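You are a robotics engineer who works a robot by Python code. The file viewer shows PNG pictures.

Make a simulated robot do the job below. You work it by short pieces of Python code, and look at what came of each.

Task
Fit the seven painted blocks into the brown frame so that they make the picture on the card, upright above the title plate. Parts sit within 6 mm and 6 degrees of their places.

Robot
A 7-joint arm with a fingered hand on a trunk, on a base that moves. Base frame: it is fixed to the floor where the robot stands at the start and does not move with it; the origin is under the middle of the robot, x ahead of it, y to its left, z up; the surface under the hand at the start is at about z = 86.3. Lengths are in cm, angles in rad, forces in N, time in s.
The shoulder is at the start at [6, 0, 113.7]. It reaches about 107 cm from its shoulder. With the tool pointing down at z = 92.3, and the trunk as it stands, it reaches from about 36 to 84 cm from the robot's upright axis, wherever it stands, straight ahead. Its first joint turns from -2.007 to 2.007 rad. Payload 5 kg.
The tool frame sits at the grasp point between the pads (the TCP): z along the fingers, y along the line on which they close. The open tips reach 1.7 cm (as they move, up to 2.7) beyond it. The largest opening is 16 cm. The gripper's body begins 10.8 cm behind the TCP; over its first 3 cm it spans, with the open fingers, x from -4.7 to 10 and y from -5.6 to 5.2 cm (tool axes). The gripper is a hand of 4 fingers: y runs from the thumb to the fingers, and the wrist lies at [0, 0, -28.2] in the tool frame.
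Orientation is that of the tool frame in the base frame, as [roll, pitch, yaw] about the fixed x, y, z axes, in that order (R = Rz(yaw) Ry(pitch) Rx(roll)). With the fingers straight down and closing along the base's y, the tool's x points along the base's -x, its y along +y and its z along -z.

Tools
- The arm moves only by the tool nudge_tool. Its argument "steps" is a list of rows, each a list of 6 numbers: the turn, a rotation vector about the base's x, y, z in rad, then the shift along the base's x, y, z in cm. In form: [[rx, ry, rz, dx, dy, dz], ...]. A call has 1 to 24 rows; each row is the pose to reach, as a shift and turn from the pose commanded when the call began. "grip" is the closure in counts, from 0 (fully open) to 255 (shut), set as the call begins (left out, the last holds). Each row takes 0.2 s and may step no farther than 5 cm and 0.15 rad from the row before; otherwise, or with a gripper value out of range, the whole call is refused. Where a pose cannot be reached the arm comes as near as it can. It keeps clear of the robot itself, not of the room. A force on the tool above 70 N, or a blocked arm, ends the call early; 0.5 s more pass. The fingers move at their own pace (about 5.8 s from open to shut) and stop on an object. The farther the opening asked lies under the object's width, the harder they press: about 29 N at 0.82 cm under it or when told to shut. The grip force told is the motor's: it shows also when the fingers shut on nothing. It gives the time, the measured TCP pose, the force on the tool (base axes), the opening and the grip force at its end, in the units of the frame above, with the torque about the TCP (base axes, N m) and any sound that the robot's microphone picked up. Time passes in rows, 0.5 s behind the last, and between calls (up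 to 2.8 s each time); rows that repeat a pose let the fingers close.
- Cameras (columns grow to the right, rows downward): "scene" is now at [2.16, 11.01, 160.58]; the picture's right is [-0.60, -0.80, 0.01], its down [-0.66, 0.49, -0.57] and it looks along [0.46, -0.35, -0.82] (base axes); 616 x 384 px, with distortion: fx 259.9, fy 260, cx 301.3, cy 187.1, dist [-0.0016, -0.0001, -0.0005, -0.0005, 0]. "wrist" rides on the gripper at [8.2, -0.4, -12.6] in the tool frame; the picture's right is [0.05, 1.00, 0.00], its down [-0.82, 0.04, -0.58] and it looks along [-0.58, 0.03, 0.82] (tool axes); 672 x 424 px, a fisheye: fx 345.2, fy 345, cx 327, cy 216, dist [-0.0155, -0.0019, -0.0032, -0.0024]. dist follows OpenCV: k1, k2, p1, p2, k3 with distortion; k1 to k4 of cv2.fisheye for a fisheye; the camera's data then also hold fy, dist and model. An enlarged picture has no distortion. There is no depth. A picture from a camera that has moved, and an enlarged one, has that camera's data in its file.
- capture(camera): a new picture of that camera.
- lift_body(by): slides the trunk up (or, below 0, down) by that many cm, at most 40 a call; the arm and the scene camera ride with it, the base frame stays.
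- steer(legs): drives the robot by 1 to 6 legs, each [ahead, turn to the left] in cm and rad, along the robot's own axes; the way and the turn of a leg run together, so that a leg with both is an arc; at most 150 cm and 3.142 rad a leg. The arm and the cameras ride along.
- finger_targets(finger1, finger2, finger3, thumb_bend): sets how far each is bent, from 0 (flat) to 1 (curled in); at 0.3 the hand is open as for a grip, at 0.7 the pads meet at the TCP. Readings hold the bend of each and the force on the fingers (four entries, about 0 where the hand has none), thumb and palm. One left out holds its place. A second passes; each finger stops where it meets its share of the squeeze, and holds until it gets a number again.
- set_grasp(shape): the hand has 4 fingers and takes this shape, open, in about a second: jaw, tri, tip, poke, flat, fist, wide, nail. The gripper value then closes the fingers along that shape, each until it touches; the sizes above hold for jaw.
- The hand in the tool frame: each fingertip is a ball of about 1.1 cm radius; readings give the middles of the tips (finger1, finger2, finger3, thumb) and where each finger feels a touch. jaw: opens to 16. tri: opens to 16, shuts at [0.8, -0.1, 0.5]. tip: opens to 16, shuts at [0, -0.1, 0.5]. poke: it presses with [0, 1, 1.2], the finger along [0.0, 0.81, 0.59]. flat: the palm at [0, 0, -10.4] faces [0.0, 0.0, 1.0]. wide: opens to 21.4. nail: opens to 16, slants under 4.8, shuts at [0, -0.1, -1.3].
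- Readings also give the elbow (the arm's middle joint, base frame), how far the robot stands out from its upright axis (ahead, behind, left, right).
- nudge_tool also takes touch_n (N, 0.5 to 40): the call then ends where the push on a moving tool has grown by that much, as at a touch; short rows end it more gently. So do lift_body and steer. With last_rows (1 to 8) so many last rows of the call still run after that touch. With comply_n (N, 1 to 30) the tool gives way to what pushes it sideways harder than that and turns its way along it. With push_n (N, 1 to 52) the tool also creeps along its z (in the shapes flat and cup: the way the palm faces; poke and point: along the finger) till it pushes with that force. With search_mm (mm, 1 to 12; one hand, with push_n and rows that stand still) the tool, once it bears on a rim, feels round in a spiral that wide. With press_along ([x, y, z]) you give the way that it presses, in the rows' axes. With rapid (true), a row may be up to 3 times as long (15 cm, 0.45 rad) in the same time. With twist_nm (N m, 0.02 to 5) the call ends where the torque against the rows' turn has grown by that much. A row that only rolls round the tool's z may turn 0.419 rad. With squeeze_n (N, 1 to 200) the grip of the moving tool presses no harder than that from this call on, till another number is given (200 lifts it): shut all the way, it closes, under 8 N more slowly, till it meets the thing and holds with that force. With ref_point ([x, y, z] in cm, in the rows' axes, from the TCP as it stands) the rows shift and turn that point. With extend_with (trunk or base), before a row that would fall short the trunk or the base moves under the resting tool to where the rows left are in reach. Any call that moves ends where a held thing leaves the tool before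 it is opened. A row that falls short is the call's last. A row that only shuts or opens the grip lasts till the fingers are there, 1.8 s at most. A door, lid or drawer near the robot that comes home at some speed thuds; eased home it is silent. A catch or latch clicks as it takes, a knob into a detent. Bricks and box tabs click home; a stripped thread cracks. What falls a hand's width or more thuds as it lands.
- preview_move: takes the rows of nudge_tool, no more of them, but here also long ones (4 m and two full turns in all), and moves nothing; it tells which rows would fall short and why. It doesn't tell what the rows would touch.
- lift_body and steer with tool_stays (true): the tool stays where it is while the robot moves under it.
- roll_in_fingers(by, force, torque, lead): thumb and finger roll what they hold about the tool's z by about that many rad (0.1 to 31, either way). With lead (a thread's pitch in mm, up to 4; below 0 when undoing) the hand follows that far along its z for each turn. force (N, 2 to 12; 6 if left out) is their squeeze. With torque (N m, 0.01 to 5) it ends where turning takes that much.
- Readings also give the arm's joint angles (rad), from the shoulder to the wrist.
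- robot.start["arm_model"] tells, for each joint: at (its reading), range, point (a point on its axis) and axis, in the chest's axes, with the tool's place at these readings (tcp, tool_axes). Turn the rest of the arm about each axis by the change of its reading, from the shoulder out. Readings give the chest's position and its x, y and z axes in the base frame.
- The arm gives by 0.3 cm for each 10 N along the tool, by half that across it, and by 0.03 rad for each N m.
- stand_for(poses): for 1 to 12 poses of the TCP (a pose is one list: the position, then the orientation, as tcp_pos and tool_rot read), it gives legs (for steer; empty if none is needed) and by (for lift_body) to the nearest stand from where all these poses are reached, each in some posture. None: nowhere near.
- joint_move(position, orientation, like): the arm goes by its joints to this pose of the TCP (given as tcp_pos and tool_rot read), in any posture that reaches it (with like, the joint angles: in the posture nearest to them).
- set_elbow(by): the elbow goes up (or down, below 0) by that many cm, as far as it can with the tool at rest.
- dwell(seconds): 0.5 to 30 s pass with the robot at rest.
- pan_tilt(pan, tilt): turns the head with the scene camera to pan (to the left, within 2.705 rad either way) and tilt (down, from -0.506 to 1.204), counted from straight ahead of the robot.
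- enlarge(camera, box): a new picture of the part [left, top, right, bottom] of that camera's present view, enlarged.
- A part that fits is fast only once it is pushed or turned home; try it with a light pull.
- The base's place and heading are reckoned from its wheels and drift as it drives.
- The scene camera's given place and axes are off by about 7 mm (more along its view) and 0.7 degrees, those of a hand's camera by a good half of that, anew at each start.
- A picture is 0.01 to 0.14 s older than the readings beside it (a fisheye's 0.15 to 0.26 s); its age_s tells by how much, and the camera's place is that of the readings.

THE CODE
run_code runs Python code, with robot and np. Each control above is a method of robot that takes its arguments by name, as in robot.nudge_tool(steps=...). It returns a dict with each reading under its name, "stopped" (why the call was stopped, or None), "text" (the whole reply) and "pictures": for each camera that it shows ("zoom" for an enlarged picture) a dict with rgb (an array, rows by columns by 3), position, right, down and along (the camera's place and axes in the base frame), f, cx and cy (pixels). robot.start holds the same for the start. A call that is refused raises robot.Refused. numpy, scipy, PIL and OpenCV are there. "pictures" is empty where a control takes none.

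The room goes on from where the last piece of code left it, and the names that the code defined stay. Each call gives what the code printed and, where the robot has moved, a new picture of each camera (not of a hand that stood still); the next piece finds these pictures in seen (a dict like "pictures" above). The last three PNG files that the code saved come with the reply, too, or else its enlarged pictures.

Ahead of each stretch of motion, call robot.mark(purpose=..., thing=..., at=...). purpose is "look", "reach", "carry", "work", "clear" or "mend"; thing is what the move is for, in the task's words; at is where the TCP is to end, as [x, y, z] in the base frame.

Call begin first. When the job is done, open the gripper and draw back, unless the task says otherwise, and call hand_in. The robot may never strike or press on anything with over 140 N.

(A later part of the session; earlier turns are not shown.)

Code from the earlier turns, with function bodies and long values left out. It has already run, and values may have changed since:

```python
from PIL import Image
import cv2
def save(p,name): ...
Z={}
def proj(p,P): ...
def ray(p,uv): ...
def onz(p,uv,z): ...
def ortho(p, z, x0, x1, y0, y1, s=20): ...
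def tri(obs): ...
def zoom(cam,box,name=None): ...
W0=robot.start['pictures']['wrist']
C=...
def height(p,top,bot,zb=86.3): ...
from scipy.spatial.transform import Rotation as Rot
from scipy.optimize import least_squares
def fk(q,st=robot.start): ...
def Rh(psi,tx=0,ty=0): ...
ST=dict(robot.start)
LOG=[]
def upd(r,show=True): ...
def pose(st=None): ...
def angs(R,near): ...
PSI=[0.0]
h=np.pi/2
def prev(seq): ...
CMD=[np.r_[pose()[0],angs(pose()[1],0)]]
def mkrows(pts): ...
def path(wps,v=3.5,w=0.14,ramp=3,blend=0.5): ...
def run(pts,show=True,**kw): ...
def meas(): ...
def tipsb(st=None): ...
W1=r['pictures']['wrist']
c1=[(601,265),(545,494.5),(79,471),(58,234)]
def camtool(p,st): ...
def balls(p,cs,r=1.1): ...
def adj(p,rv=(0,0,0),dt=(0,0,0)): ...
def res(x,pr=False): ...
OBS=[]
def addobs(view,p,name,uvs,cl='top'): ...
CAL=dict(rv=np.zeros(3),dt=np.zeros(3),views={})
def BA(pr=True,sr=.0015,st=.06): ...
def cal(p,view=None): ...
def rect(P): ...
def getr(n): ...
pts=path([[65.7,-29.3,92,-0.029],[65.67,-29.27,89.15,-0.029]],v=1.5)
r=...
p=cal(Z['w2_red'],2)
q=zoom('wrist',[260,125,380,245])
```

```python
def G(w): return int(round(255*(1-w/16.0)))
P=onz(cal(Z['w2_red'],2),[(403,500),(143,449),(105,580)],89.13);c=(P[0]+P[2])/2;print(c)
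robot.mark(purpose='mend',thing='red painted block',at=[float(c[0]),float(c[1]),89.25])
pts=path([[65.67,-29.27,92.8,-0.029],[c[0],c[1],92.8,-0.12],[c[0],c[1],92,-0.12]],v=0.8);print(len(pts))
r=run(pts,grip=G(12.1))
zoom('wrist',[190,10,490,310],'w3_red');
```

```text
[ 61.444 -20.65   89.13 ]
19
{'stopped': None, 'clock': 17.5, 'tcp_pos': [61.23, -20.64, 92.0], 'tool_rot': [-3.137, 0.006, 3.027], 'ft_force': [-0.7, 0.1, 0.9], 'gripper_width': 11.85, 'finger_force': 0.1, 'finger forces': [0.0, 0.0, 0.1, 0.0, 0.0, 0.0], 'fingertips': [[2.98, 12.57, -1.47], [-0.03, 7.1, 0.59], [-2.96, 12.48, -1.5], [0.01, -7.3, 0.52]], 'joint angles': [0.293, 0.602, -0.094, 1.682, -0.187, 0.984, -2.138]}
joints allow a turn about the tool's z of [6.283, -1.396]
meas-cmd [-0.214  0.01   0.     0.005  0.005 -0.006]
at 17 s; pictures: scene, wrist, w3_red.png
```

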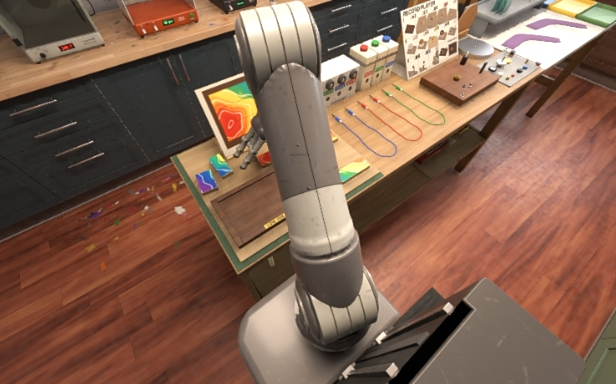

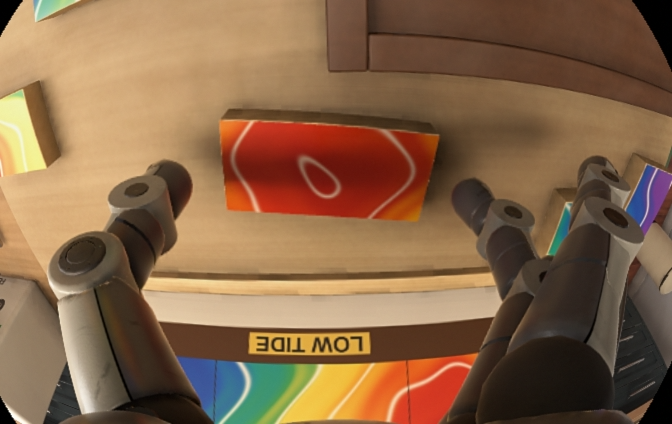

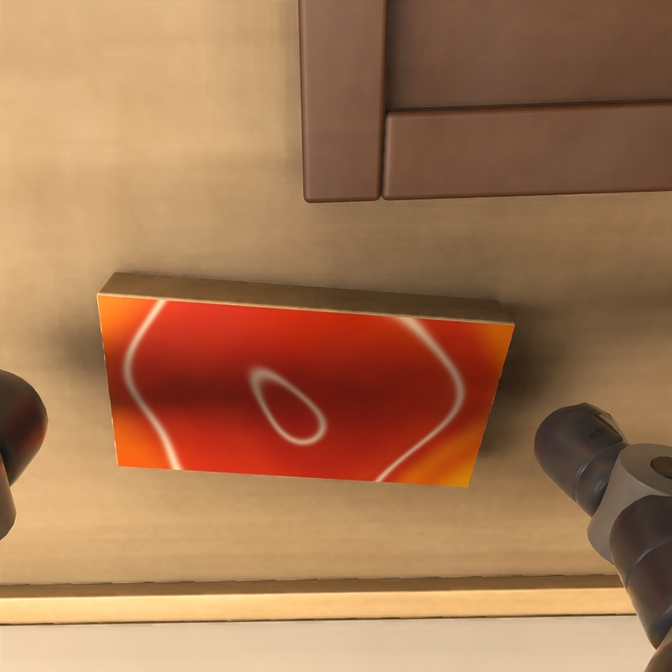

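```python
addobs(2,Z['w2_red'],'redB',[(403,500),None,(105,580),(143,449)])
addobs(3,Z['w3_red'],'redB',[(515,323),(469,487),(118,465),(97,293)]);addobs(3,Z['w3_red'],'F',[None,(386,111)],'rim')
BA();print(getr('redB'),getr('F'),CAL['views'])
print(camtool(Z['w3_red'],ST))
CT=[camtool(W0,robot.start),camtool(W1,LOG[1]),camtool(Z['w2_red'],LOG[-2]),camtool(Z['w3_red'],ST)]
def ctmean(): return np.mean([c[0] for c in CT],0),Rot.from_matrix([c[1] for c in CT]).mean().as_matrix()
print(ctmean())
def toolpose(p):
    t,M=ctmean();Mc=np.array([p['right'],p['down'],p['along']]).T;R=Rot.from_matrix(Mc@M.T).as_matrix()
    return np.r_[p['position']-R@t,angs(R,PSI[0])]
print(toolpose(Z['w3_red'])-CMD[0])
```

```text
rv mrad [-2.088  5.843 -2.608] [2.177 2.142 3.492] dt [-0.     0.044  0.034] [0.242 0.246 0.248] {'rim': np.float64(89.20268918715999), 'top': np.float64(89.06395833059082)} [0.261 0.26 ] rms 0.7056173131965532 []
{'c': array([ 61.521, -20.623,  89.064]), 'yaw': 1.4395, 'w': 5.311, 'h': 10.789} {'c': array([46.851, -6.334, 89.203]), 'yaw': -0.0271, 'w': 23.657, 'h': 16.11} {0: array([ 0.   ,  0.001, -0.   ,  0.028,  0.005,  0.   ]), 1: array([ 0.   ,  0.   , -0.   ,  0.047, -0.02 ,  0.03 ]), 2: array([-0.   , -0.   ,  0.   , -0.047, -0.022,  0.022]), 3: array([-0.   , -0.001, -0.   , -0.028,  0.041, -0.054])}
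(array([  8.054,  -0.449, -12.397]), array([[ 0.051, -0.816, -0.576],
       [ 0.999,  0.041,  0.031],
       [-0.002, -0.577,  0.817]]))
(array([  8.069,  -0.494, -12.573]), array([[ 0.051, -0.815, -0.577],
       [ 0.999,  0.042,  0.03 ],
       [-0.   , -0.578,  0.816]]))
[-0.217  0.072 -0.193  0.005  0.003 -0.004]
at 17 s; pictures: none, as the robot has not moved
```

```python
CT+=[(np.array([8.2,-.4,-12.6]),ctmean()[1])]*6
pts=path([[61.62,-20.58,89.27,-0.129]],v=1.2);print(len(pts))
r=run(pts,touch_n=4)
def look(box,name):
    p=zoom('wrist',box,name);CT.append(camtool(p,ST));print('tool by camera',toolpose(p),'-cmd',toolpose(p)-CMD[0]);return p
look([150,20,500,370],'w4');
```

```text
5
{'stopped': None, 'clock': 19.3, 'tcp_pos': [61.5, -20.42, 89.2], 'tool_rot': [-3.137, 0.003, 3.017], 'ft_force': [1.0, -0.1, 0.2], 'gripper_width': 11.85, 'finger_force': 0.0, 'finger forces': [0.0, 0.0, 0.0, 0.0, 0.0, 0.1], 'fingertips': [[2.98, 12.57, -1.47], [-0.03, 7.1, 0.59], [-2.96, 12.48, -1.5], [0.01, -7.3, 0.52]], 'joint angles': [0.295, 0.649, -0.087, 1.684, -0.168, 0.93, -2.11]}
joints allow a turn about the tool's z of [6.283, -1.396]
meas-cmd [-0.12   0.16  -0.07   0.004  0.005 -0.003]
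tool by camera [ 61.588 -20.526  89.131  -0.124   0.003  -0.002] -cmd [-0.032  0.054 -0.139  0.005  0.003 -0.002]
at 19 s; pictures: scene, wrist, w4.png
```

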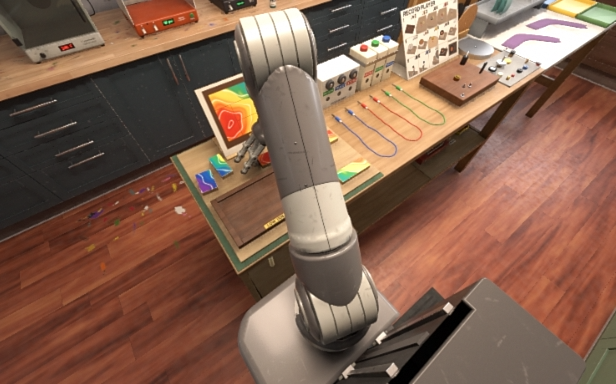

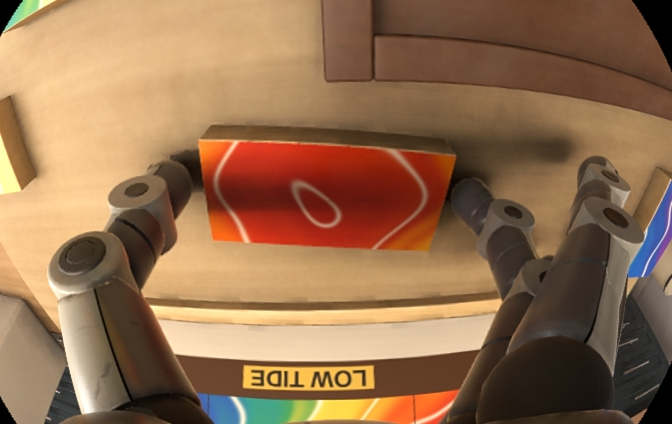

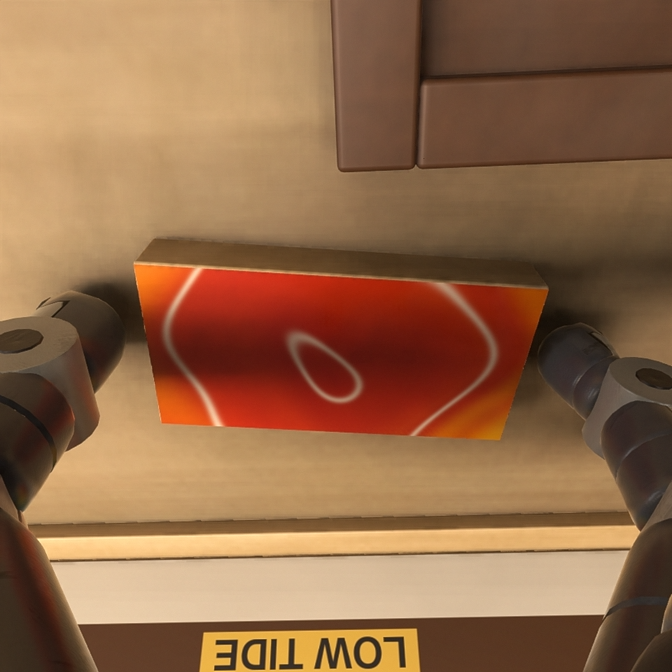

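```python
addobs(4,Z['w4'],'redB',[(548,288),(500,440),(161,423),(134,263)])
r=run([CMD[0]],grip=G(10.4),squeeze_n=6)
look([150,20,500,370],'w5');
a=zoom('wrist',[160,140,250,230]);b=zoom('wrist',[410,155,500,245]);Image.fromarray(np.hstack([a['rgb'],b['rgb']]).astype(np.uint8)).save('a.png')
```

```text
{'stopped': None, 'clock': 20.8, 'tcp_pos': [61.51, -20.41, 89.22], 'tool_rot': [-3.137, 0.005, 3.017], 'ft_force': [-0.2, 0.4, 1.2], 'gripper_width': 10.34, 'finger_force': 3.0, 'finger forces': [0.0, 4.6, 0.0, 0.0, 4.4, 0.0], 'fingertips': [[2.97, 11.27, -0.54], [-0.09, 6.07, 0.74], [-2.98, 11.19, -0.53], [-0.04, -6.75, 0.39]], 'joint angles': [0.295, 0.649, -0.087, 1.684, -0.168, 0.93, -2.11]}
mean force [-0.14, 0.28, 0.15]
touch [None, [-0.05, 5.22, 0.71], None, [-0.02, -5.6, 0.34]]
joints allow a turn about the tool's z of [6.283, -1.396]
meas-cmd [-0.11   0.17  -0.05   0.004  0.005 -0.005]
tool by camera [ 61.595 -20.515  89.159  -0.123   0.003  -0.002] -cmd [-0.025  0.065 -0.111  0.006  0.003 -0.002]
at 21 s; pictures: scene, wrist, w5.png, a.png
```

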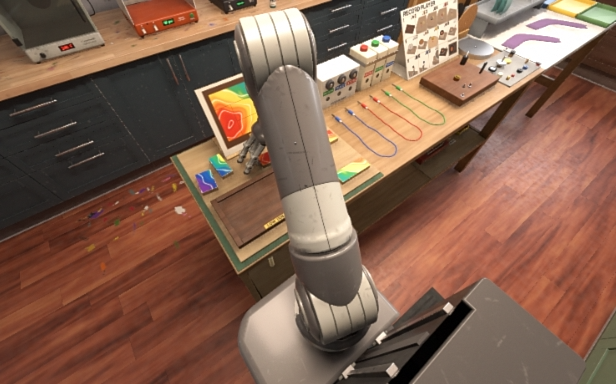

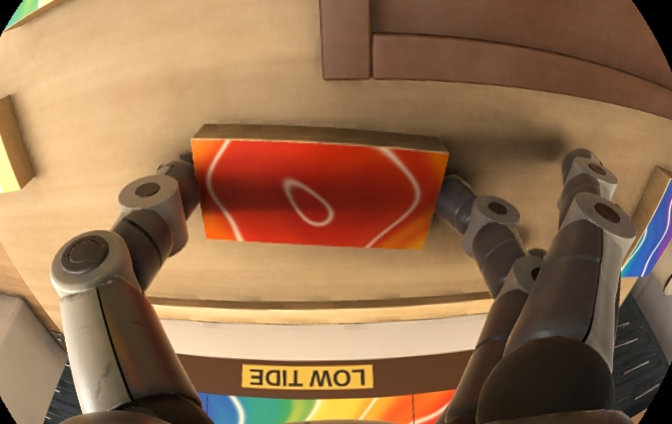

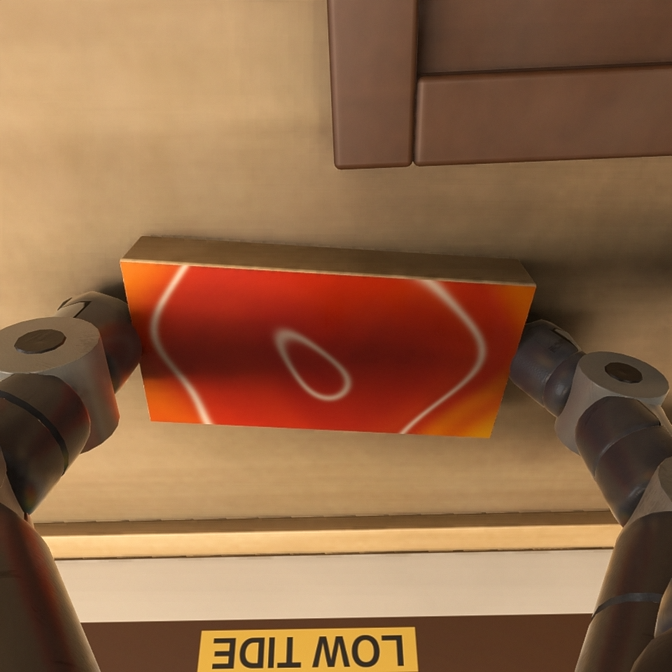

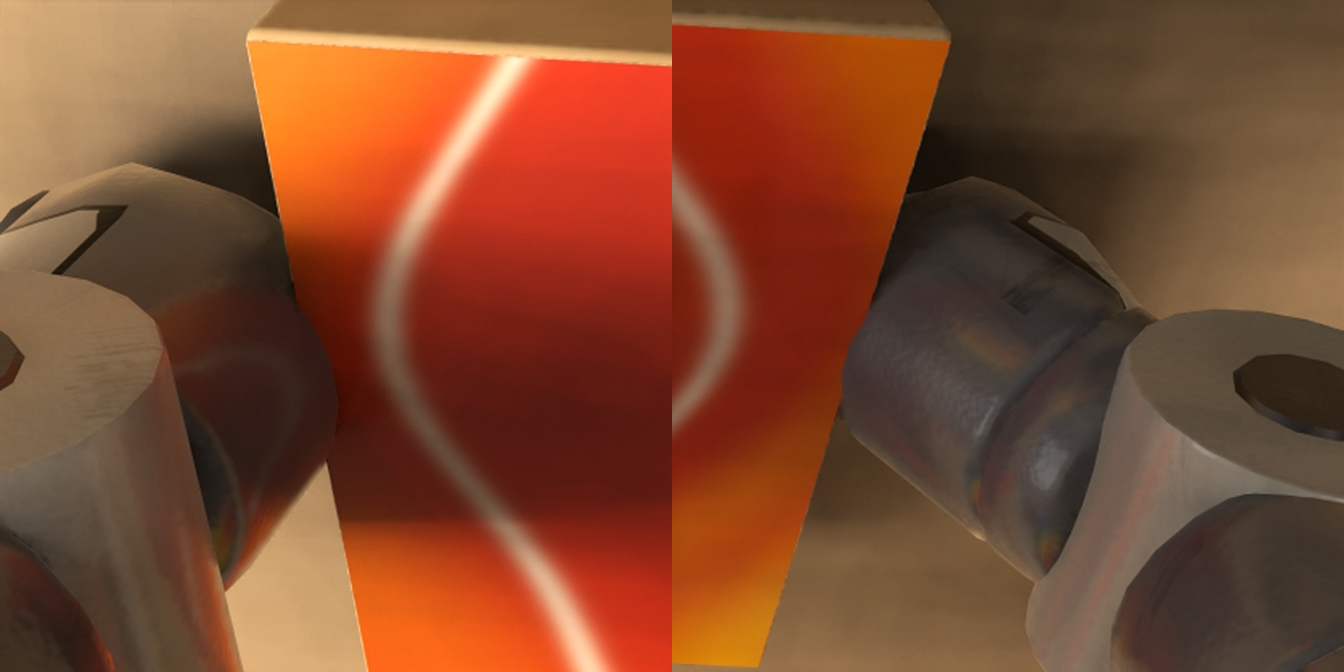

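```python
BA()
SZ={n:(getr(n)['w'],getr(n)['h']) for n in C};SZ['red']=(5.32,10.82);print(SZ)
def layout():
    F=getr('F');W,Hh=F['w'],F['h'];g=.13;L={}
    L['red']=(-W/2+g+SZ['red'][0]/2,-Hh/2+g+SZ['red'][1]/2)
    L['pale']=(-W/2+g+SZ['pale'][0]/2,Hh/2-g-SZ['pale'][1]/2)
    L['pur']=(W/2-g-SZ['pur'][0]/2,Hh/2-g-SZ['pur'][1]/2)
    L['lil']=(W/2-g-SZ['lil'][0]/2,-Hh/2+g+SZ['lil'][1]/2)
    L['grn']=((SZ['pale'][0]-SZ['pur'][0])/2,Hh/2-g-SZ['grn'][1]/2)
    L['rain']=((SZ['red'][0]-SZ['lil'][0])/2,-Hh/2+g+SZ['rain'][1]/2)
    L['yel']=((L['red'][0]+SZ['red'][0]/2+L['grn'][0]-SZ['grn'][0]/2)/2,(SZ['rain'][1]-SZ['pale'][1])/2)
    return L
def uv2b(u,v):
    F=getr('F');a=F['yaw'];return F['c'][:2]+v*np.array([np.cos(a),np.sin(a)])+u*np.array([np.sin(a),-np.cos(a)])
def b2uv(P):
    F=getr('F');a=F['yaw'];d=np.atleast_2d(P)[:,:2]-F['c'][:2];return np.c_[d@[np.sin(a),-np.cos(a)],d@[np.cos(a),np.sin(a)]]
print({n:uv2b(*v) for n,v in layout().items()})
def intool(p,P):
    t=toolpose(p);return (P-t[:3])@Rh(*t[3:])
HB=intool(Z['w5'],onz(cal(Z['w5']),[(536,285),(491,437),(150,421),(120,260)],CAL['z']['top']));print(HB,HB.mean(0))
def goal(n,HB,psi,z,tx=0,ty=0,duv=(0,0)):
    F=getr('F')
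    for _ in range(2):
        y=rect(HB@Rh(psi,tx,ty).T)['yaw'];psi+=(F['yaw']-y+np.pi)%(2*np.pi)-np.pi
    c=Rh(psi,tx,ty)@(HB.mean(0)+[0,0,1.6]);return np.r_[uv2b(*(np.array(layout()[n])+duv))-c[:2],z,psi,tx,ty]
g=goal('red',HB,-h,92.0,tx=.05);print(g)
robot.mark(purpose='carry',thing='red painted block',at=[g[0],g[1],90.7])
c=CMD[0]
pts=path([[c[0],c[1],94.5,c[3]],[g[0],g[1],95,g[3],g[4]],g],v=2.5,w=.12);print(len(pts))
r=run(pts)
look([150,20,500,370],'w6');
```

```text
rv mrad [-2.688  5.114 -1.233] [2.147 2.126 3.423] dt [-0.074  0.075  0.058] [0.242 0.245 0.248] {'rim': np.float64(89.20339690133896), 'top': np.float64(89.06751853869146)} [0.263 0.261] rms 0.7246126001891477 [(2, 'redB3', np.float64(3.3))]
{'red': (5.32, 10.82), 'yel': (7.899, 5.618), 'rain': (12.346, 5.027), 'pale': (13.383, 4.844), 'lil': (5.44, 6.821), 'grn': (4.312, 10.666), 'pur': (5.392, 8.813)}
{'red': array([44.69 ,  2.732]), 'pale': array([52.6  , -1.525]), 'pur': array([ 50.218, -15.483]), 'lil': array([ 42.18 , -15.231]), 'grn': array([ 49.434, -10.447]), 'rain': array([41.54 , -6.165]), 'yel': array([47.108, -4.111])}
[[ 2.522  4.961  0.07 ]
 [-2.775  4.96   0.083]
 [-2.706 -5.889  0.117]
 [ 2.616 -5.817  0.104]] [-0.086 -0.446  0.093]
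[45.222  2.807 92.    -1.592  0.05   0.   ]
18
{'stopped': None, 'clock': 24.8, 'tcp_pos': [45.0, 3.04, 91.99], 'tool_rot': [-3.087, 0.002, 1.556], 'ft_force': [-0.8, 0.8, -1.3], 'gripper_width': 10.43, 'finger_force': 0.3, 'finger forces': [0.0, 1.3, 0.0, 0.0, 1.4, 0.0], 'fingertips': [[3.05, 12.25, -1.19], [-0.02, 6.07, 0.57], [-3.02, 11.77, -0.87], [-0.02, -6.85, 0.47]], 'joint angles': [-0.403, 0.264, -0.354, 2.276, -0.052, 0.773, -0.246]}
touch [None, [-0.11, 5.18, 0.59], None, [0.0, -5.73, 0.31]]
joints allow a turn about the tool's z of [5.061, -3.491]
meas-cmd [-0.222  0.233 -0.01   0.006  0.005 -0.002]
tool by camera [45.24   2.965 92.025 -1.588  0.052 -0.002] -cmd [ 0.018  0.157  0.025  0.004  0.002 -0.002]
at 25 s; pictures: scene, wrist, w6.png
```

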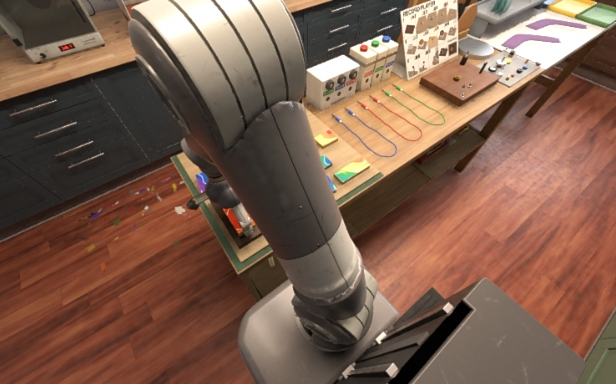

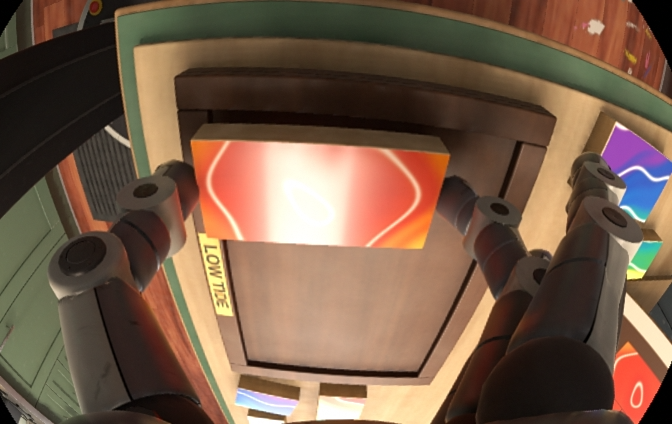

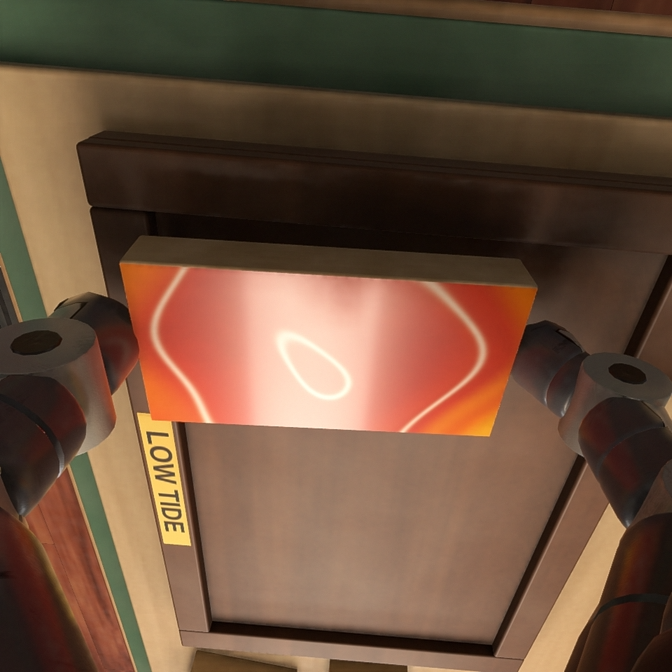

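```python
def gam(im,g=.6): return (255*(np.asarray(im)/255.)**g).astype(np.uint8)
def tiles(view,items,half=28,name='t.png',g=.7):
    # items: name -> 3D point; small crops centred on the predicted place
    w=robot.capture(camera='wrist')['pictures']['wrist'];out=[];T={}
    for n,P in items.items():
        u,v=proj(cal(w),P)[0]
        if not(3<u<669 and 3<v<421): continue
        l=int(np.clip(u-56,0,560));t=int(np.clip(v-56,0,312));p=zoom('wrist',[l,t,l+112,t+112])
        a,b=proj(cal(p),P)[0].round().astype(int)
        im=cv2.warpAffine(gam(p['rgb'],g),np.float32([[1,0,100-a],[0,1,100-b]]),(200,200))
        cv2.putText(im,n,(3,14),0,.45,(0,255,0),1);k=len(out);out.append(im)
        T[n]=(p,np.array([a-100-200*(k%4),b-100-200*(k//4)]))
    while len(out)%4: out.append(out[0]*0)
    Image.fromarray(np.vstack([np.hstack(out[i:i+4]) for i in range(0,len(out),4)])).save(name);print(list(T));return T
PT=CAL['pts']
T=tiles(6,{k:PT[k] for k in ['F0','F1','F2','F3','pur1','pur0','grn0','rain0','rain3','lil1','lil2']})
```

```text
['F0', 'F1', 'F2', 'F3', 'pur1', 'pur0', 'grn0', 'rain0', 'rain3', 'lil1', 'lil2']
at 25 s; pictures: t.png
```

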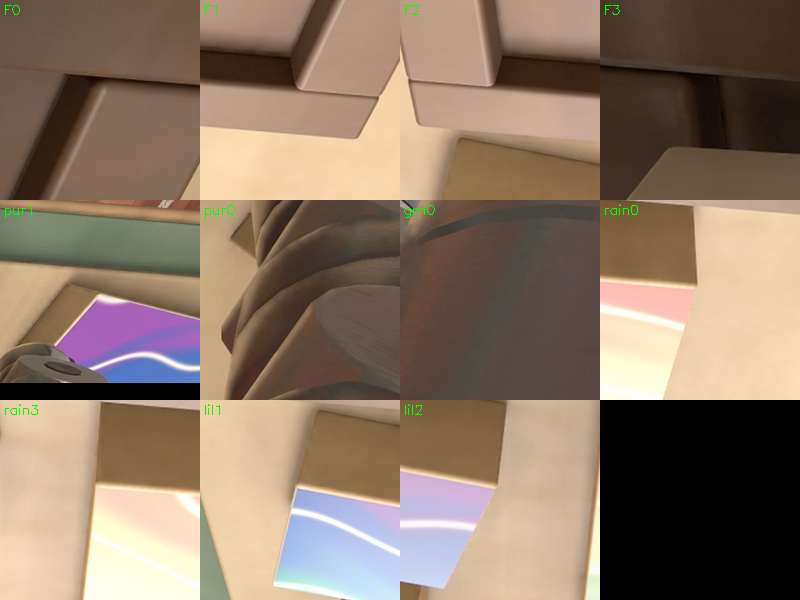

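```python
def addt(view,T,d):
    for k,uv in d.items():
        tk,n=(k.split(':') if ':' in k else (k,k));p,o=T[tk]
        cl='rim' if n[0]=='F' else 'in' if n[0]=='I' else 'top'
        addobs(view,p,n[:-1],[None]*int(n[-1])+[np.array(uv)+o],cl)
addt(6,T,{'F0':(92,79),'F1':(296,89),'F2':(495,86),'F3':(692,76),'pur1':(99,293),'rain0':(697,285),'rain3':(96,483),'lil1':(296,485),'lil2':(498,487),'lil1:lil0':(272,586),'lil2:lil3':(444,587)})
BA();print(CAL['views'],getr('F'),getr('redB'))
def pnp(p,uvs,n,guess,bot=None,th=1.78):
    w,hh=SZ[n];M=np.array([[hh/2,w/2,0],[hh/2,-w/2,0],[-hh/2,-w/2,0],[-hh/2,w/2,0]]);M=np.r_[M,M-[0,0,th]]
    al=list(uvs)+list(bot or [None]*4);I=[i for i,u in enumerate(al) if u is not None];U=np.array([al[i] for i in I],float)
    f=lambda x:Rot.from_euler('xyz',x[3:]).apply(M)+x[:3]
    s=least_squares(lambda x:(proj(p,f(x)[I])-U).ravel(),guess);print('pnp',s.x,'res',np.abs(s.fun).max());return f(s.x)
def gaps(P):
    F=getr('F');uv=b2uv(P)
    for q,z in zip(uv,P[:,2]): print('L %.2f R %.2f B %.2f T %.2f  z-rim %.2f'%(q[0]+F['w']/2,F['w']/2-q[0],q[1]+F['h']/2,F['h']/2-q[1],z-F['c'][2]))
p=zoom('wrist',[185,55,460,330],'w6')
def overlay(p,view,segs,name,g=.6):
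    im=np.ascontiguousarray(gam(p['rgb'],g));q=cal(p,view)
    for S in segs:
        S=np.array(S)
        for a,b in zip(S,np.roll(S,-1,0)):
            for u in proj(q,a+(b-a)*np.linspace(0,1,25)[:,None]):
                if abs(u).max()<2000: cv2.circle(im,(int(round(u[0])),int(round(u[1]))),1,(0,255,0),-1)
    Image.fromarray(im).save(name)
FR=lambda:[CAL['pts'][f'F{i}'] for i in range(4)]
overlay(p,6,[FR()],'w6.png')
```

```text
rv mrad [-3.06   4.992 -2.279] [1.347 1.935 2.852] dt [0.067 0.135 0.097] [0.08  0.175 0.215] {'rim': np.float64(89.17512420670805), 'top': np.float64(89.0026071126553)} [0.266 0.266] rms 0.8009311396448786 []
{0: array([ 0.   ,  0.001, -0.   ,  0.06 , -0.013,  0.005]), 1: array([ 0.   , -0.   , -0.   ,  0.039, -0.007,  0.064]), 2: array([-0.001, -0.   ,  0.   , -0.047, -0.006,  0.068]), 3: array([-0.   , -0.   , -0.   , -0.008,  0.051, -0.022]), 4: array([ 0.001, -0.   , -0.   , -0.037, -0.09 , -0.026]), 6: array([-0.   ,  0.   , -0.   , -0.   ,  0.067, -0.082])} {'c': array([47.005, -6.254, 89.175]), 'yaw': -0.0275, 'w': 23.664, 'h': 16.115} {'c': array([ 61.712, -20.551,  89.003]), 'yaw': 1.4384, 'w': 5.332, 'h': 10.816}
at 25 s; pictures: w6.png
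```

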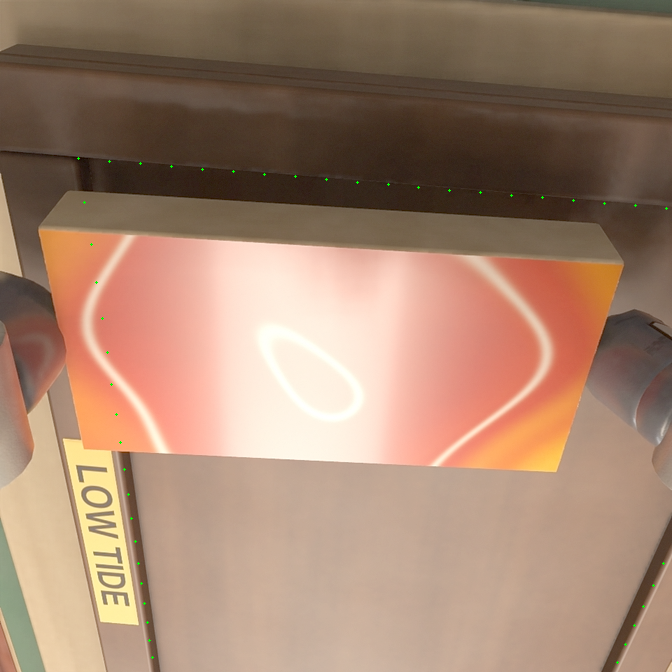

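```python
SZ={n:(getr(n)['w'],getr(n)['h']) for n in C};SZ['red']=(5.335,10.83);print(SZ)
P=pnp(cal(Z['w6'],6),[(623,262),(556,471.5),(83,448),(39.5,228)],'red',[45,3,92,0,0,0],bot=[(602,224),None,None,(68,191)])
gaps(P);print(toolpose(Z['w6']))
print(intool(Z['w6'],P[:4]))
HB=intool(Z['w5'],onz(cal(Z['w5']),[(536,285),(491,437),(150,421),(120,260)],CAL['z']['top']));print(HB)
```

```text
{'red': (5.335, 10.83), 'yel': (7.923, 5.629), 'rain': (12.384, 5.034), 'pale': (13.411, 4.853), 'lil': (5.45, 6.85), 'grn': (4.315, 10.681), 'pur': (5.4, 8.82)}
pnp [44.977  2.759 92.032  0.033  0.047 -0.025] res 2.9930080335627736
L 0.20 R 23.47 B 11.19 T 4.93  z-rim 2.69
L 5.53 R 18.13 B 11.19 T 4.92  z-rim 2.51
L 5.56 R 18.11 B 0.38 T 15.74  z-rim 3.03
L 0.23 R 23.44 B 0.37 T 15.74  z-rim 3.20
L 0.14 R 23.52 B 11.10 T 5.01  z-rim 0.91
L 5.47 R 18.19 B 11.11 T 5.01  z-rim 0.74
L 5.50 R 18.16 B 0.29 T 15.82  z-rim 1.25
L 0.17 R 23.50 B 0.29 T 15.83  z-rim 1.42
[45.24   2.965 92.025 -1.588  0.052 -0.002]
[[ 2.413  5.175 -0.112]
 [-2.919  5.135  0.076]
 [-2.834 -5.695  0.124]
 [ 2.498 -5.654 -0.063]]
[[ 2.421  5.15   0.129]
 [-2.905  5.154  0.142]
 [-2.849 -5.756  0.179]
 [ 2.506 -5.686  0.166]]
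at 25 s; pictures: none, as the robot has not moved
```

```python
for th in (1.7,1.8,1.9,2.0):
    print(th)
    P=pnp(cal(Z['w6'],6),[(623,262),(556,471.5),(83,448),(39.5,228)],'red',[45,3,92,0,0,0],bot=[(602,224),None,None,(68,191)],th=th)
    pnp(cal(Z['w1_red'],1),c1,'red',[65,-29,89,0,0,1.5],bot=[(580,242),None,None,(77,211)],th=th)
P=pnp(cal(Z['w6'],6),[(623,262),(556,471.5),(83,448),(39.5,228)],'red',[45,3,92,0,0,0]);gaps(P);print(proj(cal(Z['w6'],6),P))
P=pnp(cal(Z['w1_red'],1),c1,'red',[65,-29,89,0,0,1.5]);print(proj(cal(Z['w1_red'],1),P))
a=zoom('wrist',[165,85,277,197],'za');b=zoom('wrist',[385,95,497,207],'zb');c_=zoom('wrist',[165,185,277,297],'zc');d_=zoom('wrist',[385,185,497,297],'zd')
Image.fromarray(gam(np.vstack([np.hstack([a['rgb'],b['rgb']]),np.hstack([c_['rgb'],d_['rgb']])]))).save('a.png')
import os
for k in 'abcd': os.remove(f'z{k}.png')
```

```text
1.7
pnp [44.977  2.763 92.018  0.031  0.048 -0.025] res 2.1802756191502795
pnp [ 65.903 -29.333  89.072  -0.002  -0.011   1.545] res 1.3469139594100454
1.8
pnp [44.977  2.758 92.036  0.033  0.047 -0.025] res 3.199607407766848
pnp [ 65.905 -29.336  89.09   -0.002  -0.013   1.546] res 1.4820930722223693
1.9
pnp [44.976  2.752 92.054  0.035  0.047 -0.025] res 4.25288197771556
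pnp [ 65.907 -29.339  89.107  -0.003  -0.014   1.546] res 2.3700602015962886
2.0
pnp [44.975  2.746 92.071  0.035  0.046 -0.024] res 5.33945073378834
pnp [ 65.909 -29.342  89.125  -0.005  -0.016   1.547] res 3.234112702532286
pnp [44.969  2.743 91.995  0.025  0.052 -0.026] res 0.782525186938642
L 0.22 R 23.44 B 11.18 T 4.93  z-rim 2.61
L 5.55 R 18.11 B 11.18 T 4.93  z-rim 2.47
L 5.57 R 18.10 B 0.37 T 15.75  z-rim 3.03
L 0.24 R 23.43 B 0.37 T 15.75  z-rim 3.17
L 0.18 R 23.49 B 11.09 T 5.02  z-rim 0.83
L 5.51 R 18.16 B 11.09 T 5.02  z-rim 0.70
L 5.52 R 18.14 B 0.28 T 15.84  z-rim 1.25
L 0.19 R 23.47 B 0.28 T 15.84  z-rim 1.39
[[622.922 262.375]
 [555.838 471.29 ]
 [ 83.783 448.611]
 [ 39.072 227.31 ]
 [597.033 223.631]
 [539.667 423.149]
 [104.648 401.088]
 [ 68.81  190.796]]
pnp [ 65.896 -29.337  89.092   0.002  -0.008   1.546] res 1.084166392255014
[[601.421 264.666]
 [543.965 494.915]
 [ 80.084 471.472]
 [ 57.532 233.578]
 [579.126 239.8  ]
 [528.404 458.731]
 [ 94.372 436.361]
 [ 75.819 210.694]]
at 25 s; pictures: a.png
```

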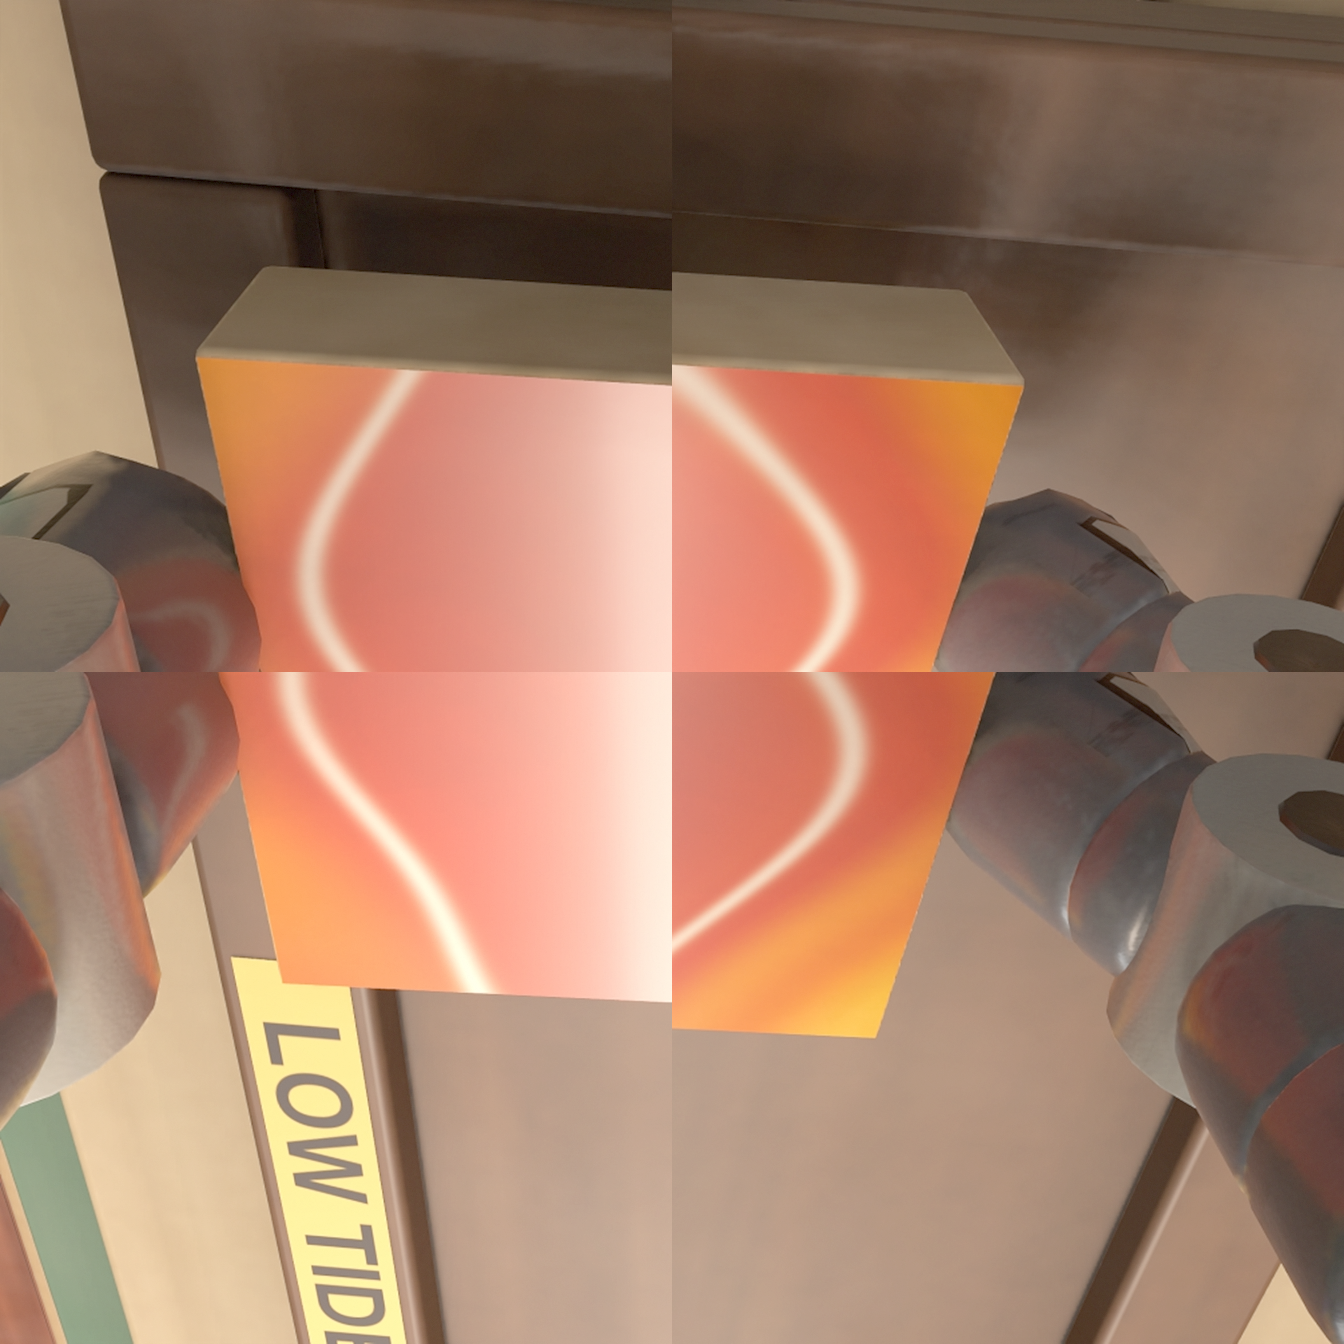

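```python
def refine(p,uv,rad=4,skip=(0.3,0.7)):
    # sub-pixel quad fit by colour edges near a guess
    from scipy.ndimage import map_coordinates,gaussian_filter
    im=gaussian_filter(p['rgb'].astype(float),(.7,.7,0));uv=np.array(uv,float)
    for R_ in (rad,2):
        L=[]
        for a,b in zip(uv,np.roll(uv,-1,0)):
            d=(b-a)/np.linalg.norm(b-a);n=np.array([-d[1],d[0]]);t=np.linspace(.04,.96,60);s=np.arange(-R_-1,R_+1.01,.25)
            Q=a+(b-a)*t[:,None,None]+s[None,:,None]*n
            v=np.stack([map_coordinates(im[...,k],[Q[...,1],Q[...,0]],order=1,mode='nearest') for k in range(3)],-1)
            gr=np.sqrt(np.linalg.norm(v[:,8:]-v[:,:-8],axis=2));s=s[4:-4];N=len(s)
            i0,i1=np.meshgrid(np.arange(N),np.arange(N),indexing='ij');idx=np.rint(i0[...,None]*(1-t)+i1[...,None]*t).astype(int)
            sc=gr[np.arange(len(t)),idx].sum(-1);j0,j1=np.unravel_index(sc.argmax(),sc.shape)
            L.append(np.cross(np.r_[a+s[j0]*n,1],np.r_[b+s[j1]*n,1]))
        uv=np.array([np.cross(L[i-1],L[i]) for i in range(4)]);uv=uv[:,:2]/uv[:,2:]
    return uv
HB=intool(Z['w6'],pnp(cal(Z['w6']),[(623,262),(556,471.5),(83,448),(39.5,228)],'red',[45,3,92,0,0,0])[:4])
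def held(p,n,view=None,rad=6):
    t=toolpose(p);P=HB@Rh(*t[3:]).T+t[:3];u0=proj(cal(p),P);uv=refine(p,u0,rad);print('corners',uv.round(1).tolist(),'moved',(uv-u0).round(1).tolist())
    P=pnp(cal(p,view),uv,n,np.r_[P.mean(0),0,0,rect(P)['yaw']]);return P
g=CMD[0]+[-.15,.06,-1.36,0,0,0]
r=run(path([g],v=.6,ramp=2),touch_n=3)
p=look([170,40,490,360],'w7');P=held(p,'red');gaps(P[4:]);overlay(p,None,[FR()],'w7.png')
```

```text
pnp [44.959  2.754 91.887  0.026  0.052 -0.026] res 0.7825251976548202
{'stopped': None, 'clock': 26.0, 'tcp_pos': [44.9, 2.96, 90.63], 'tool_rot': [-3.089, 0.001, 1.555], 'ft_force': [-0.3, -0.3, 0.1], 'gripper_width': 10.43, 'finger_force': 1.1, 'finger forces': [0.0, 1.4, 0.0, 0.0, 1.1, 0.1], 'fingertips': [[3.05, 12.25, -1.19], [0.01, 6.24, 0.68], [-3.02, 11.77, -0.87], [-0.02, -6.85, 0.47]], 'joint angles': [-0.393, 0.29, -0.344, 2.292, -0.017, 0.724, -0.25]}
touch [None, [-0.06, 5.21, 0.61], None, [0.0, -5.68, 0.39]]
joints allow a turn about the tool's z of [5.061, -3.491]
meas-cmd [-0.172  0.093 -0.01   0.005  0.003 -0.001]
tool by camera [44.898  3.112 90.49  -1.587  0.055 -0.001] -cmd [-0.174  0.245 -0.15   0.005  0.005 -0.001]
corners [[554.8, 263.2], [499.9, 435.9], [109.8, 417.1], [73.7, 233.3]] moved [[0.5, 0.0], [0.7, 1.0], [-1.1, 0.9], [-0.5, -1.0]]
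pnp [44.621  2.923 90.4    0.017  0.056 -0.027] res 0.2154823775582031
L 0.02 R 23.64 B 10.73 T 5.38  z-rim -0.81
L 5.36 R 18.31 B 10.73 T 5.39  z-rim -0.90
L 5.36 R 18.30 B -0.08 T 16.20  z-rim -0.30
L 0.03 R 23.64 B -0.08 T 16.20  z-rim -0.20
at 26 s; pictures: scene, wrist, w7.png
```

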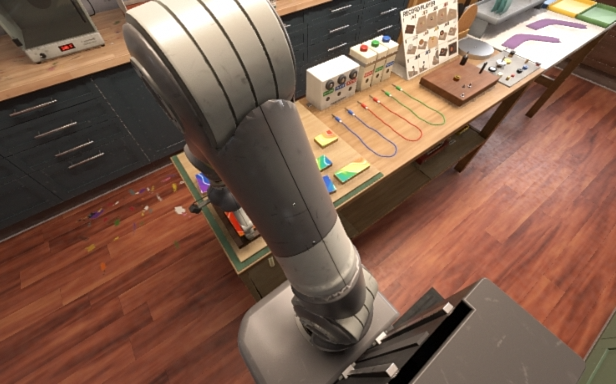

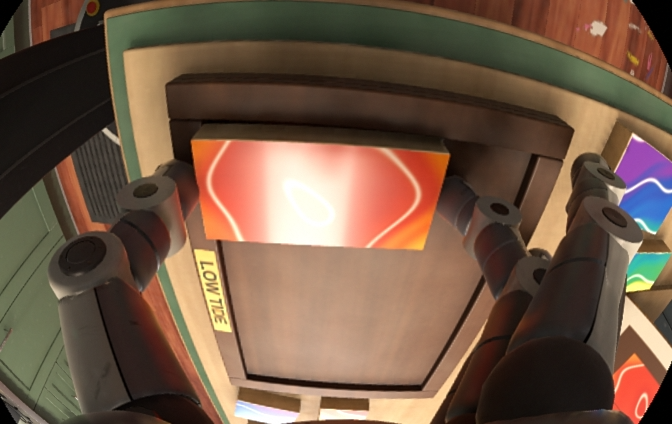

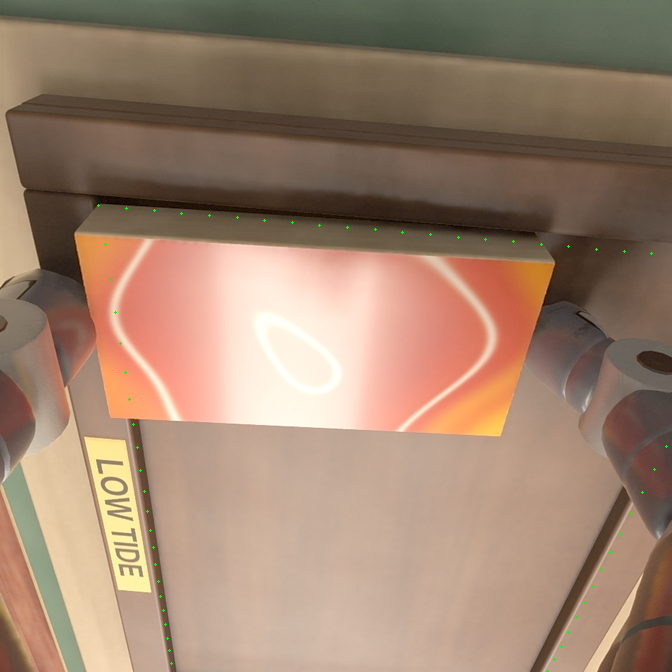

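```python
addobs(0,Z['frame'],'Fp',[(372.5,252.5),(365,280),(224,266),(228,239)],'rim')
addobs(6,Z['w6'],'Fp',[(63,438),None,(138.5,624),(101,622)],'rim')
addobs(7,Z['w7'],'Fp',refine(Z['w7'],[(84,437),(124,439),(151,592),(116,590)],3),'rim');print([o[2] for o in OBS[-4:]])
BA();PT=CAL['pts']
T=tiles(7,{k:PT[k] for k in ['F0','F1','F2','F3','pur1','rain0','rain3','lil1']})
```

```text
[array([ 83.626, 436.468]), array([124.647, 439.805]), array([151.044, 592.255]), array([117.654, 589.378])]
rv mrad [-3.911  4.908 -1.931] [1.301 1.938 2.825] dt [0.121 0.117 0.08 ] [0.075 0.172 0.212] {'rim': np.float64(89.16652068649844), 'top': np.float64(88.99240126994312)} [0.264 0.264] rms 0.8106389287741776 []
['F0', 'F1', 'F2', 'F3', 'pur1', 'rain0', 'rain3', 'lil1']
at 26 s; pictures: t.png
```

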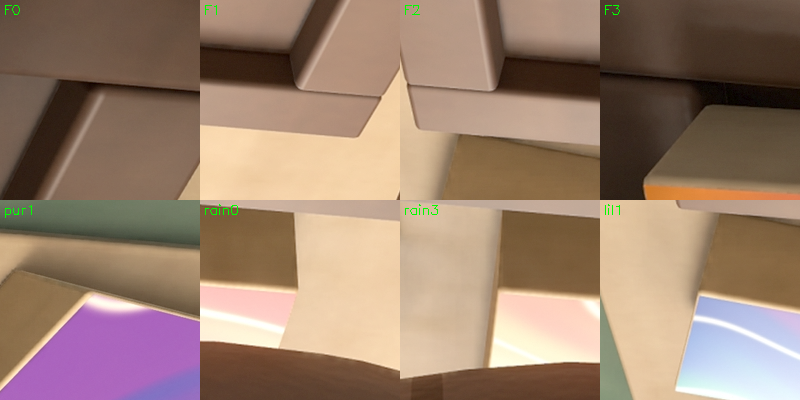

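```python
addt(7,T,{'F0':(97,86),'F1':(297,89),'F2':(497,91),'F3':(699,82),'pur1':(91,291),'rain0':(298,290),'rain3':(497,291),'lil1':(698,293)})
BA(sr=.001,st=.1);print(CAL['views'][6],CAL['views'][7],getr('F'))
P=held(Z['w7'],'red',7);gaps(P[4:]);overlay(Z['w7'],7,[FR()],'w7.png')
```

```text
rv mrad [-3.064  5.249 -0.302] [0.981 2.228 3.14 ] dt [0.095 0.095 0.067] [0.098 0.176 0.213] {'rim': np.float64(89.1313470552152), 'top': np.float64(88.94941219167461)} [0.266 0.267] rms 0.8524912622074651 []
[-0.    -0.    -0.    -0.019 -0.007 -0.114] [-0.     0.001  0.     0.019  0.155 -0.028] {'c': array([46.991, -6.155, 89.131]), 'yaw': -0.0297, 'w': 23.709, 'h': 16.146}
corners [[554.7, 263.4], [499.9, 435.9], [109.8, 417.2], [73.5, 233.0]] moved [[2.5, -1.3], [2.1, 0.1], [-0.4, -0.8], [0.5, -4.0]]
pnp [44.701  2.866 90.513  0.017  0.053 -0.028] res 0.3477482896315678
L 0.20 R 23.51 B 10.83 T 5.32  z-rim -0.64
L 5.54 R 18.17 B 10.83 T 5.32  z-rim -0.73
L 5.55 R 18.16 B 0.02 T 16.13  z-rim -0.15
L 0.22 R 23.49 B 0.01 T 16.13  z-rim -0.06
at 26 s; pictures: w7.png
```

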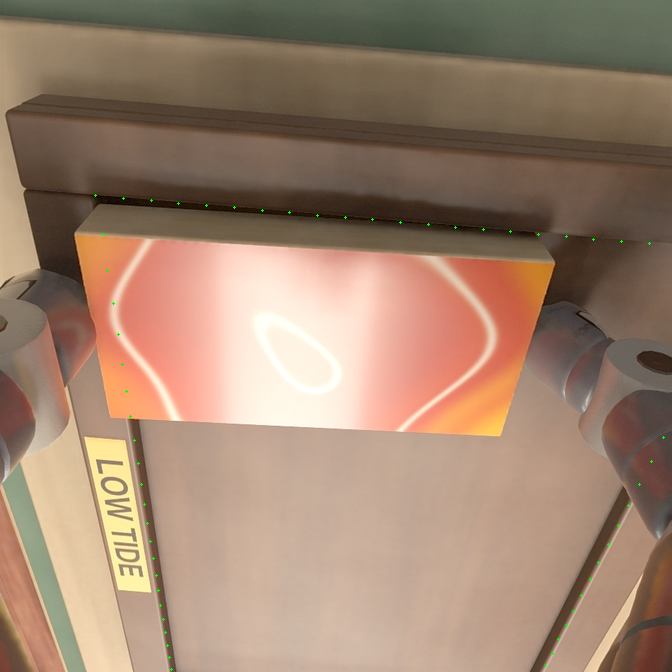

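```python
r=run([CMD[0]+[.10,.08,0,0,0,0]])
def plate(p,view,rad=10):
    u0=proj(cal(p),[CAL['pts'][f'Fp{i}'] for i in range(4)]);return refine(p,u0,rad)
def track(view,T0,v0,rad=40,half=35):
    # find the landmarks of view v0's tiles again, by template matching
    w=robot.capture(camera='wrist')['pictures']['wrist'];T={}
    for o in [o for o in OBS if o[0]==v0 and o[3] in T0]:
        n=o[3];p0=T0[n][0];P=CAL['pts'][n];u,v=proj(cal(w),P)[0]
        if not(3<u<669 and 3<v<421): continue
        l=int(np.clip(u-56,0,560));t=int(np.clip(v-56,0,312));p=zoom('wrist',[l,t,l+112,t+112])
        Q=P+np.array([[1,1,0],[1,-1,0],[-1,-1,0],[-1,1,0]])*.5
        Hm=cv2.getPerspectiveTransform(proj(cal(p0,v0),Q).astype(np.float32),proj(cal(p),Q).astype(np.float32))
        im0=cv2.warpPerspective(gam(p0['rgb']),Hm,(672,672));c=cv2.perspectiveTransform(o[2][None,None],Hm)[0,0]
        tp=cv2.getRectSubPix(im0,(2*half+1,)*2,tuple(map(float,c)));se=cv2.getRectSubPix(gam(p['rgb']),(2*(half+rad)+1,)*2,tuple(map(float,c)))
        m=cv2.matchTemplate(se,tp,cv2.TM_CCOEFF_NORMED);_,mx,_,loc=cv2.minMaxLoc(m);d=np.array(loc)-rad;print(n,d,round(mx,2),end='; ')
        if mx>.85: addobs(view,p,n[:-1],[None]*int(n[-1])+[c+d],o[4]);T[n]=(p,None)
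    print();return T
_BA=BA
def BA(pr=True): _BA(pr,sr=.001,st=.1)
p=look([170,40,490,360],'w8');addobs(8,p,'Fp',plate(p,8),'rim');T8=track(8,T,7);BA()
P=held(p,'red',8);gaps(P[4:]);overlay(p,8,[FR()],'w8.png')
```

```text
{'stopped': None, 'clock': 26.7, 'tcp_pos': [45.14, 3.03, 90.6], 'tool_rot': [-3.089, 0.002, 1.554], 'ft_force': [0.0, -0.2, -0.1], 'gripper_width': 10.43, 'finger_force': 0.1, 'finger forces': [0.1, 1.2, 0.1, 0.0, 1.3, 0.0], 'fingertips': [[3.05, 12.25, -1.19], [0.01, 6.24, 0.68], [-3.02, 11.77, -0.87], [-0.02, -6.85, 0.47]], 'joint angles': [-0.393, 0.293, -0.342, 2.286, -0.019, 0.728, -0.251]}
touch [None, [-0.05, 5.12, 0.65], None, [-0.07, -5.7, 0.31]]
joints allow a turn about the tool's z of [5.061, -3.491]
meas-cmd [-0.032  0.083 -0.04   0.004  0.003 -0.002]
tool by camera [45.212  3.05  90.632 -1.588  0.053 -0.   ] -cmd [ 0.04   0.103 -0.008  0.004  0.003 -0.   ]
F0 [15  8] 1.0; F1 [7 7] 1.0; F2 [5 6] 1.0; F3 [17  7] 0.85; pur1 [10  5] 1.0; rain0 [5 6] 1.0; rain3 [5 6] 1.0; lil1 [4 5] 1.0; 
rv mrad [-3.238  5.147 -0.17 ] [0.911 2.208 3.103] dt [0.084 0.108 0.076] [0.094 0.175 0.214] {'rim': np.float64(89.1642255664072), 'top': np.float64(88.98134994555997)} [0.266 0.266] rms 0.8486404045201807 []
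corners [[554.7, 263.3], [500.3, 437.6], [109.5, 417.9], [74.0, 232.2]] moved [[2.0, -0.6], [2.1, 2.4], [-0.9, 0.5], [0.8, -4.0]]
pnp [44.864  2.918 90.476  0.004  0.048 -0.029] res 0.3314922255345607
L 0.14 R 23.55 B 10.96 T 5.18  z-rim -0.71
L 5.48 R 18.22 B 10.97 T 5.17  z-rim -0.74
L 5.48 R 18.21 B 0.15 T 15.99  z-rim -0.22
L 0.15 R 23.54 B 0.15 T 15.99  z-rim -0.20
at 27 s; pictures: scene, wrist, w8.png
```

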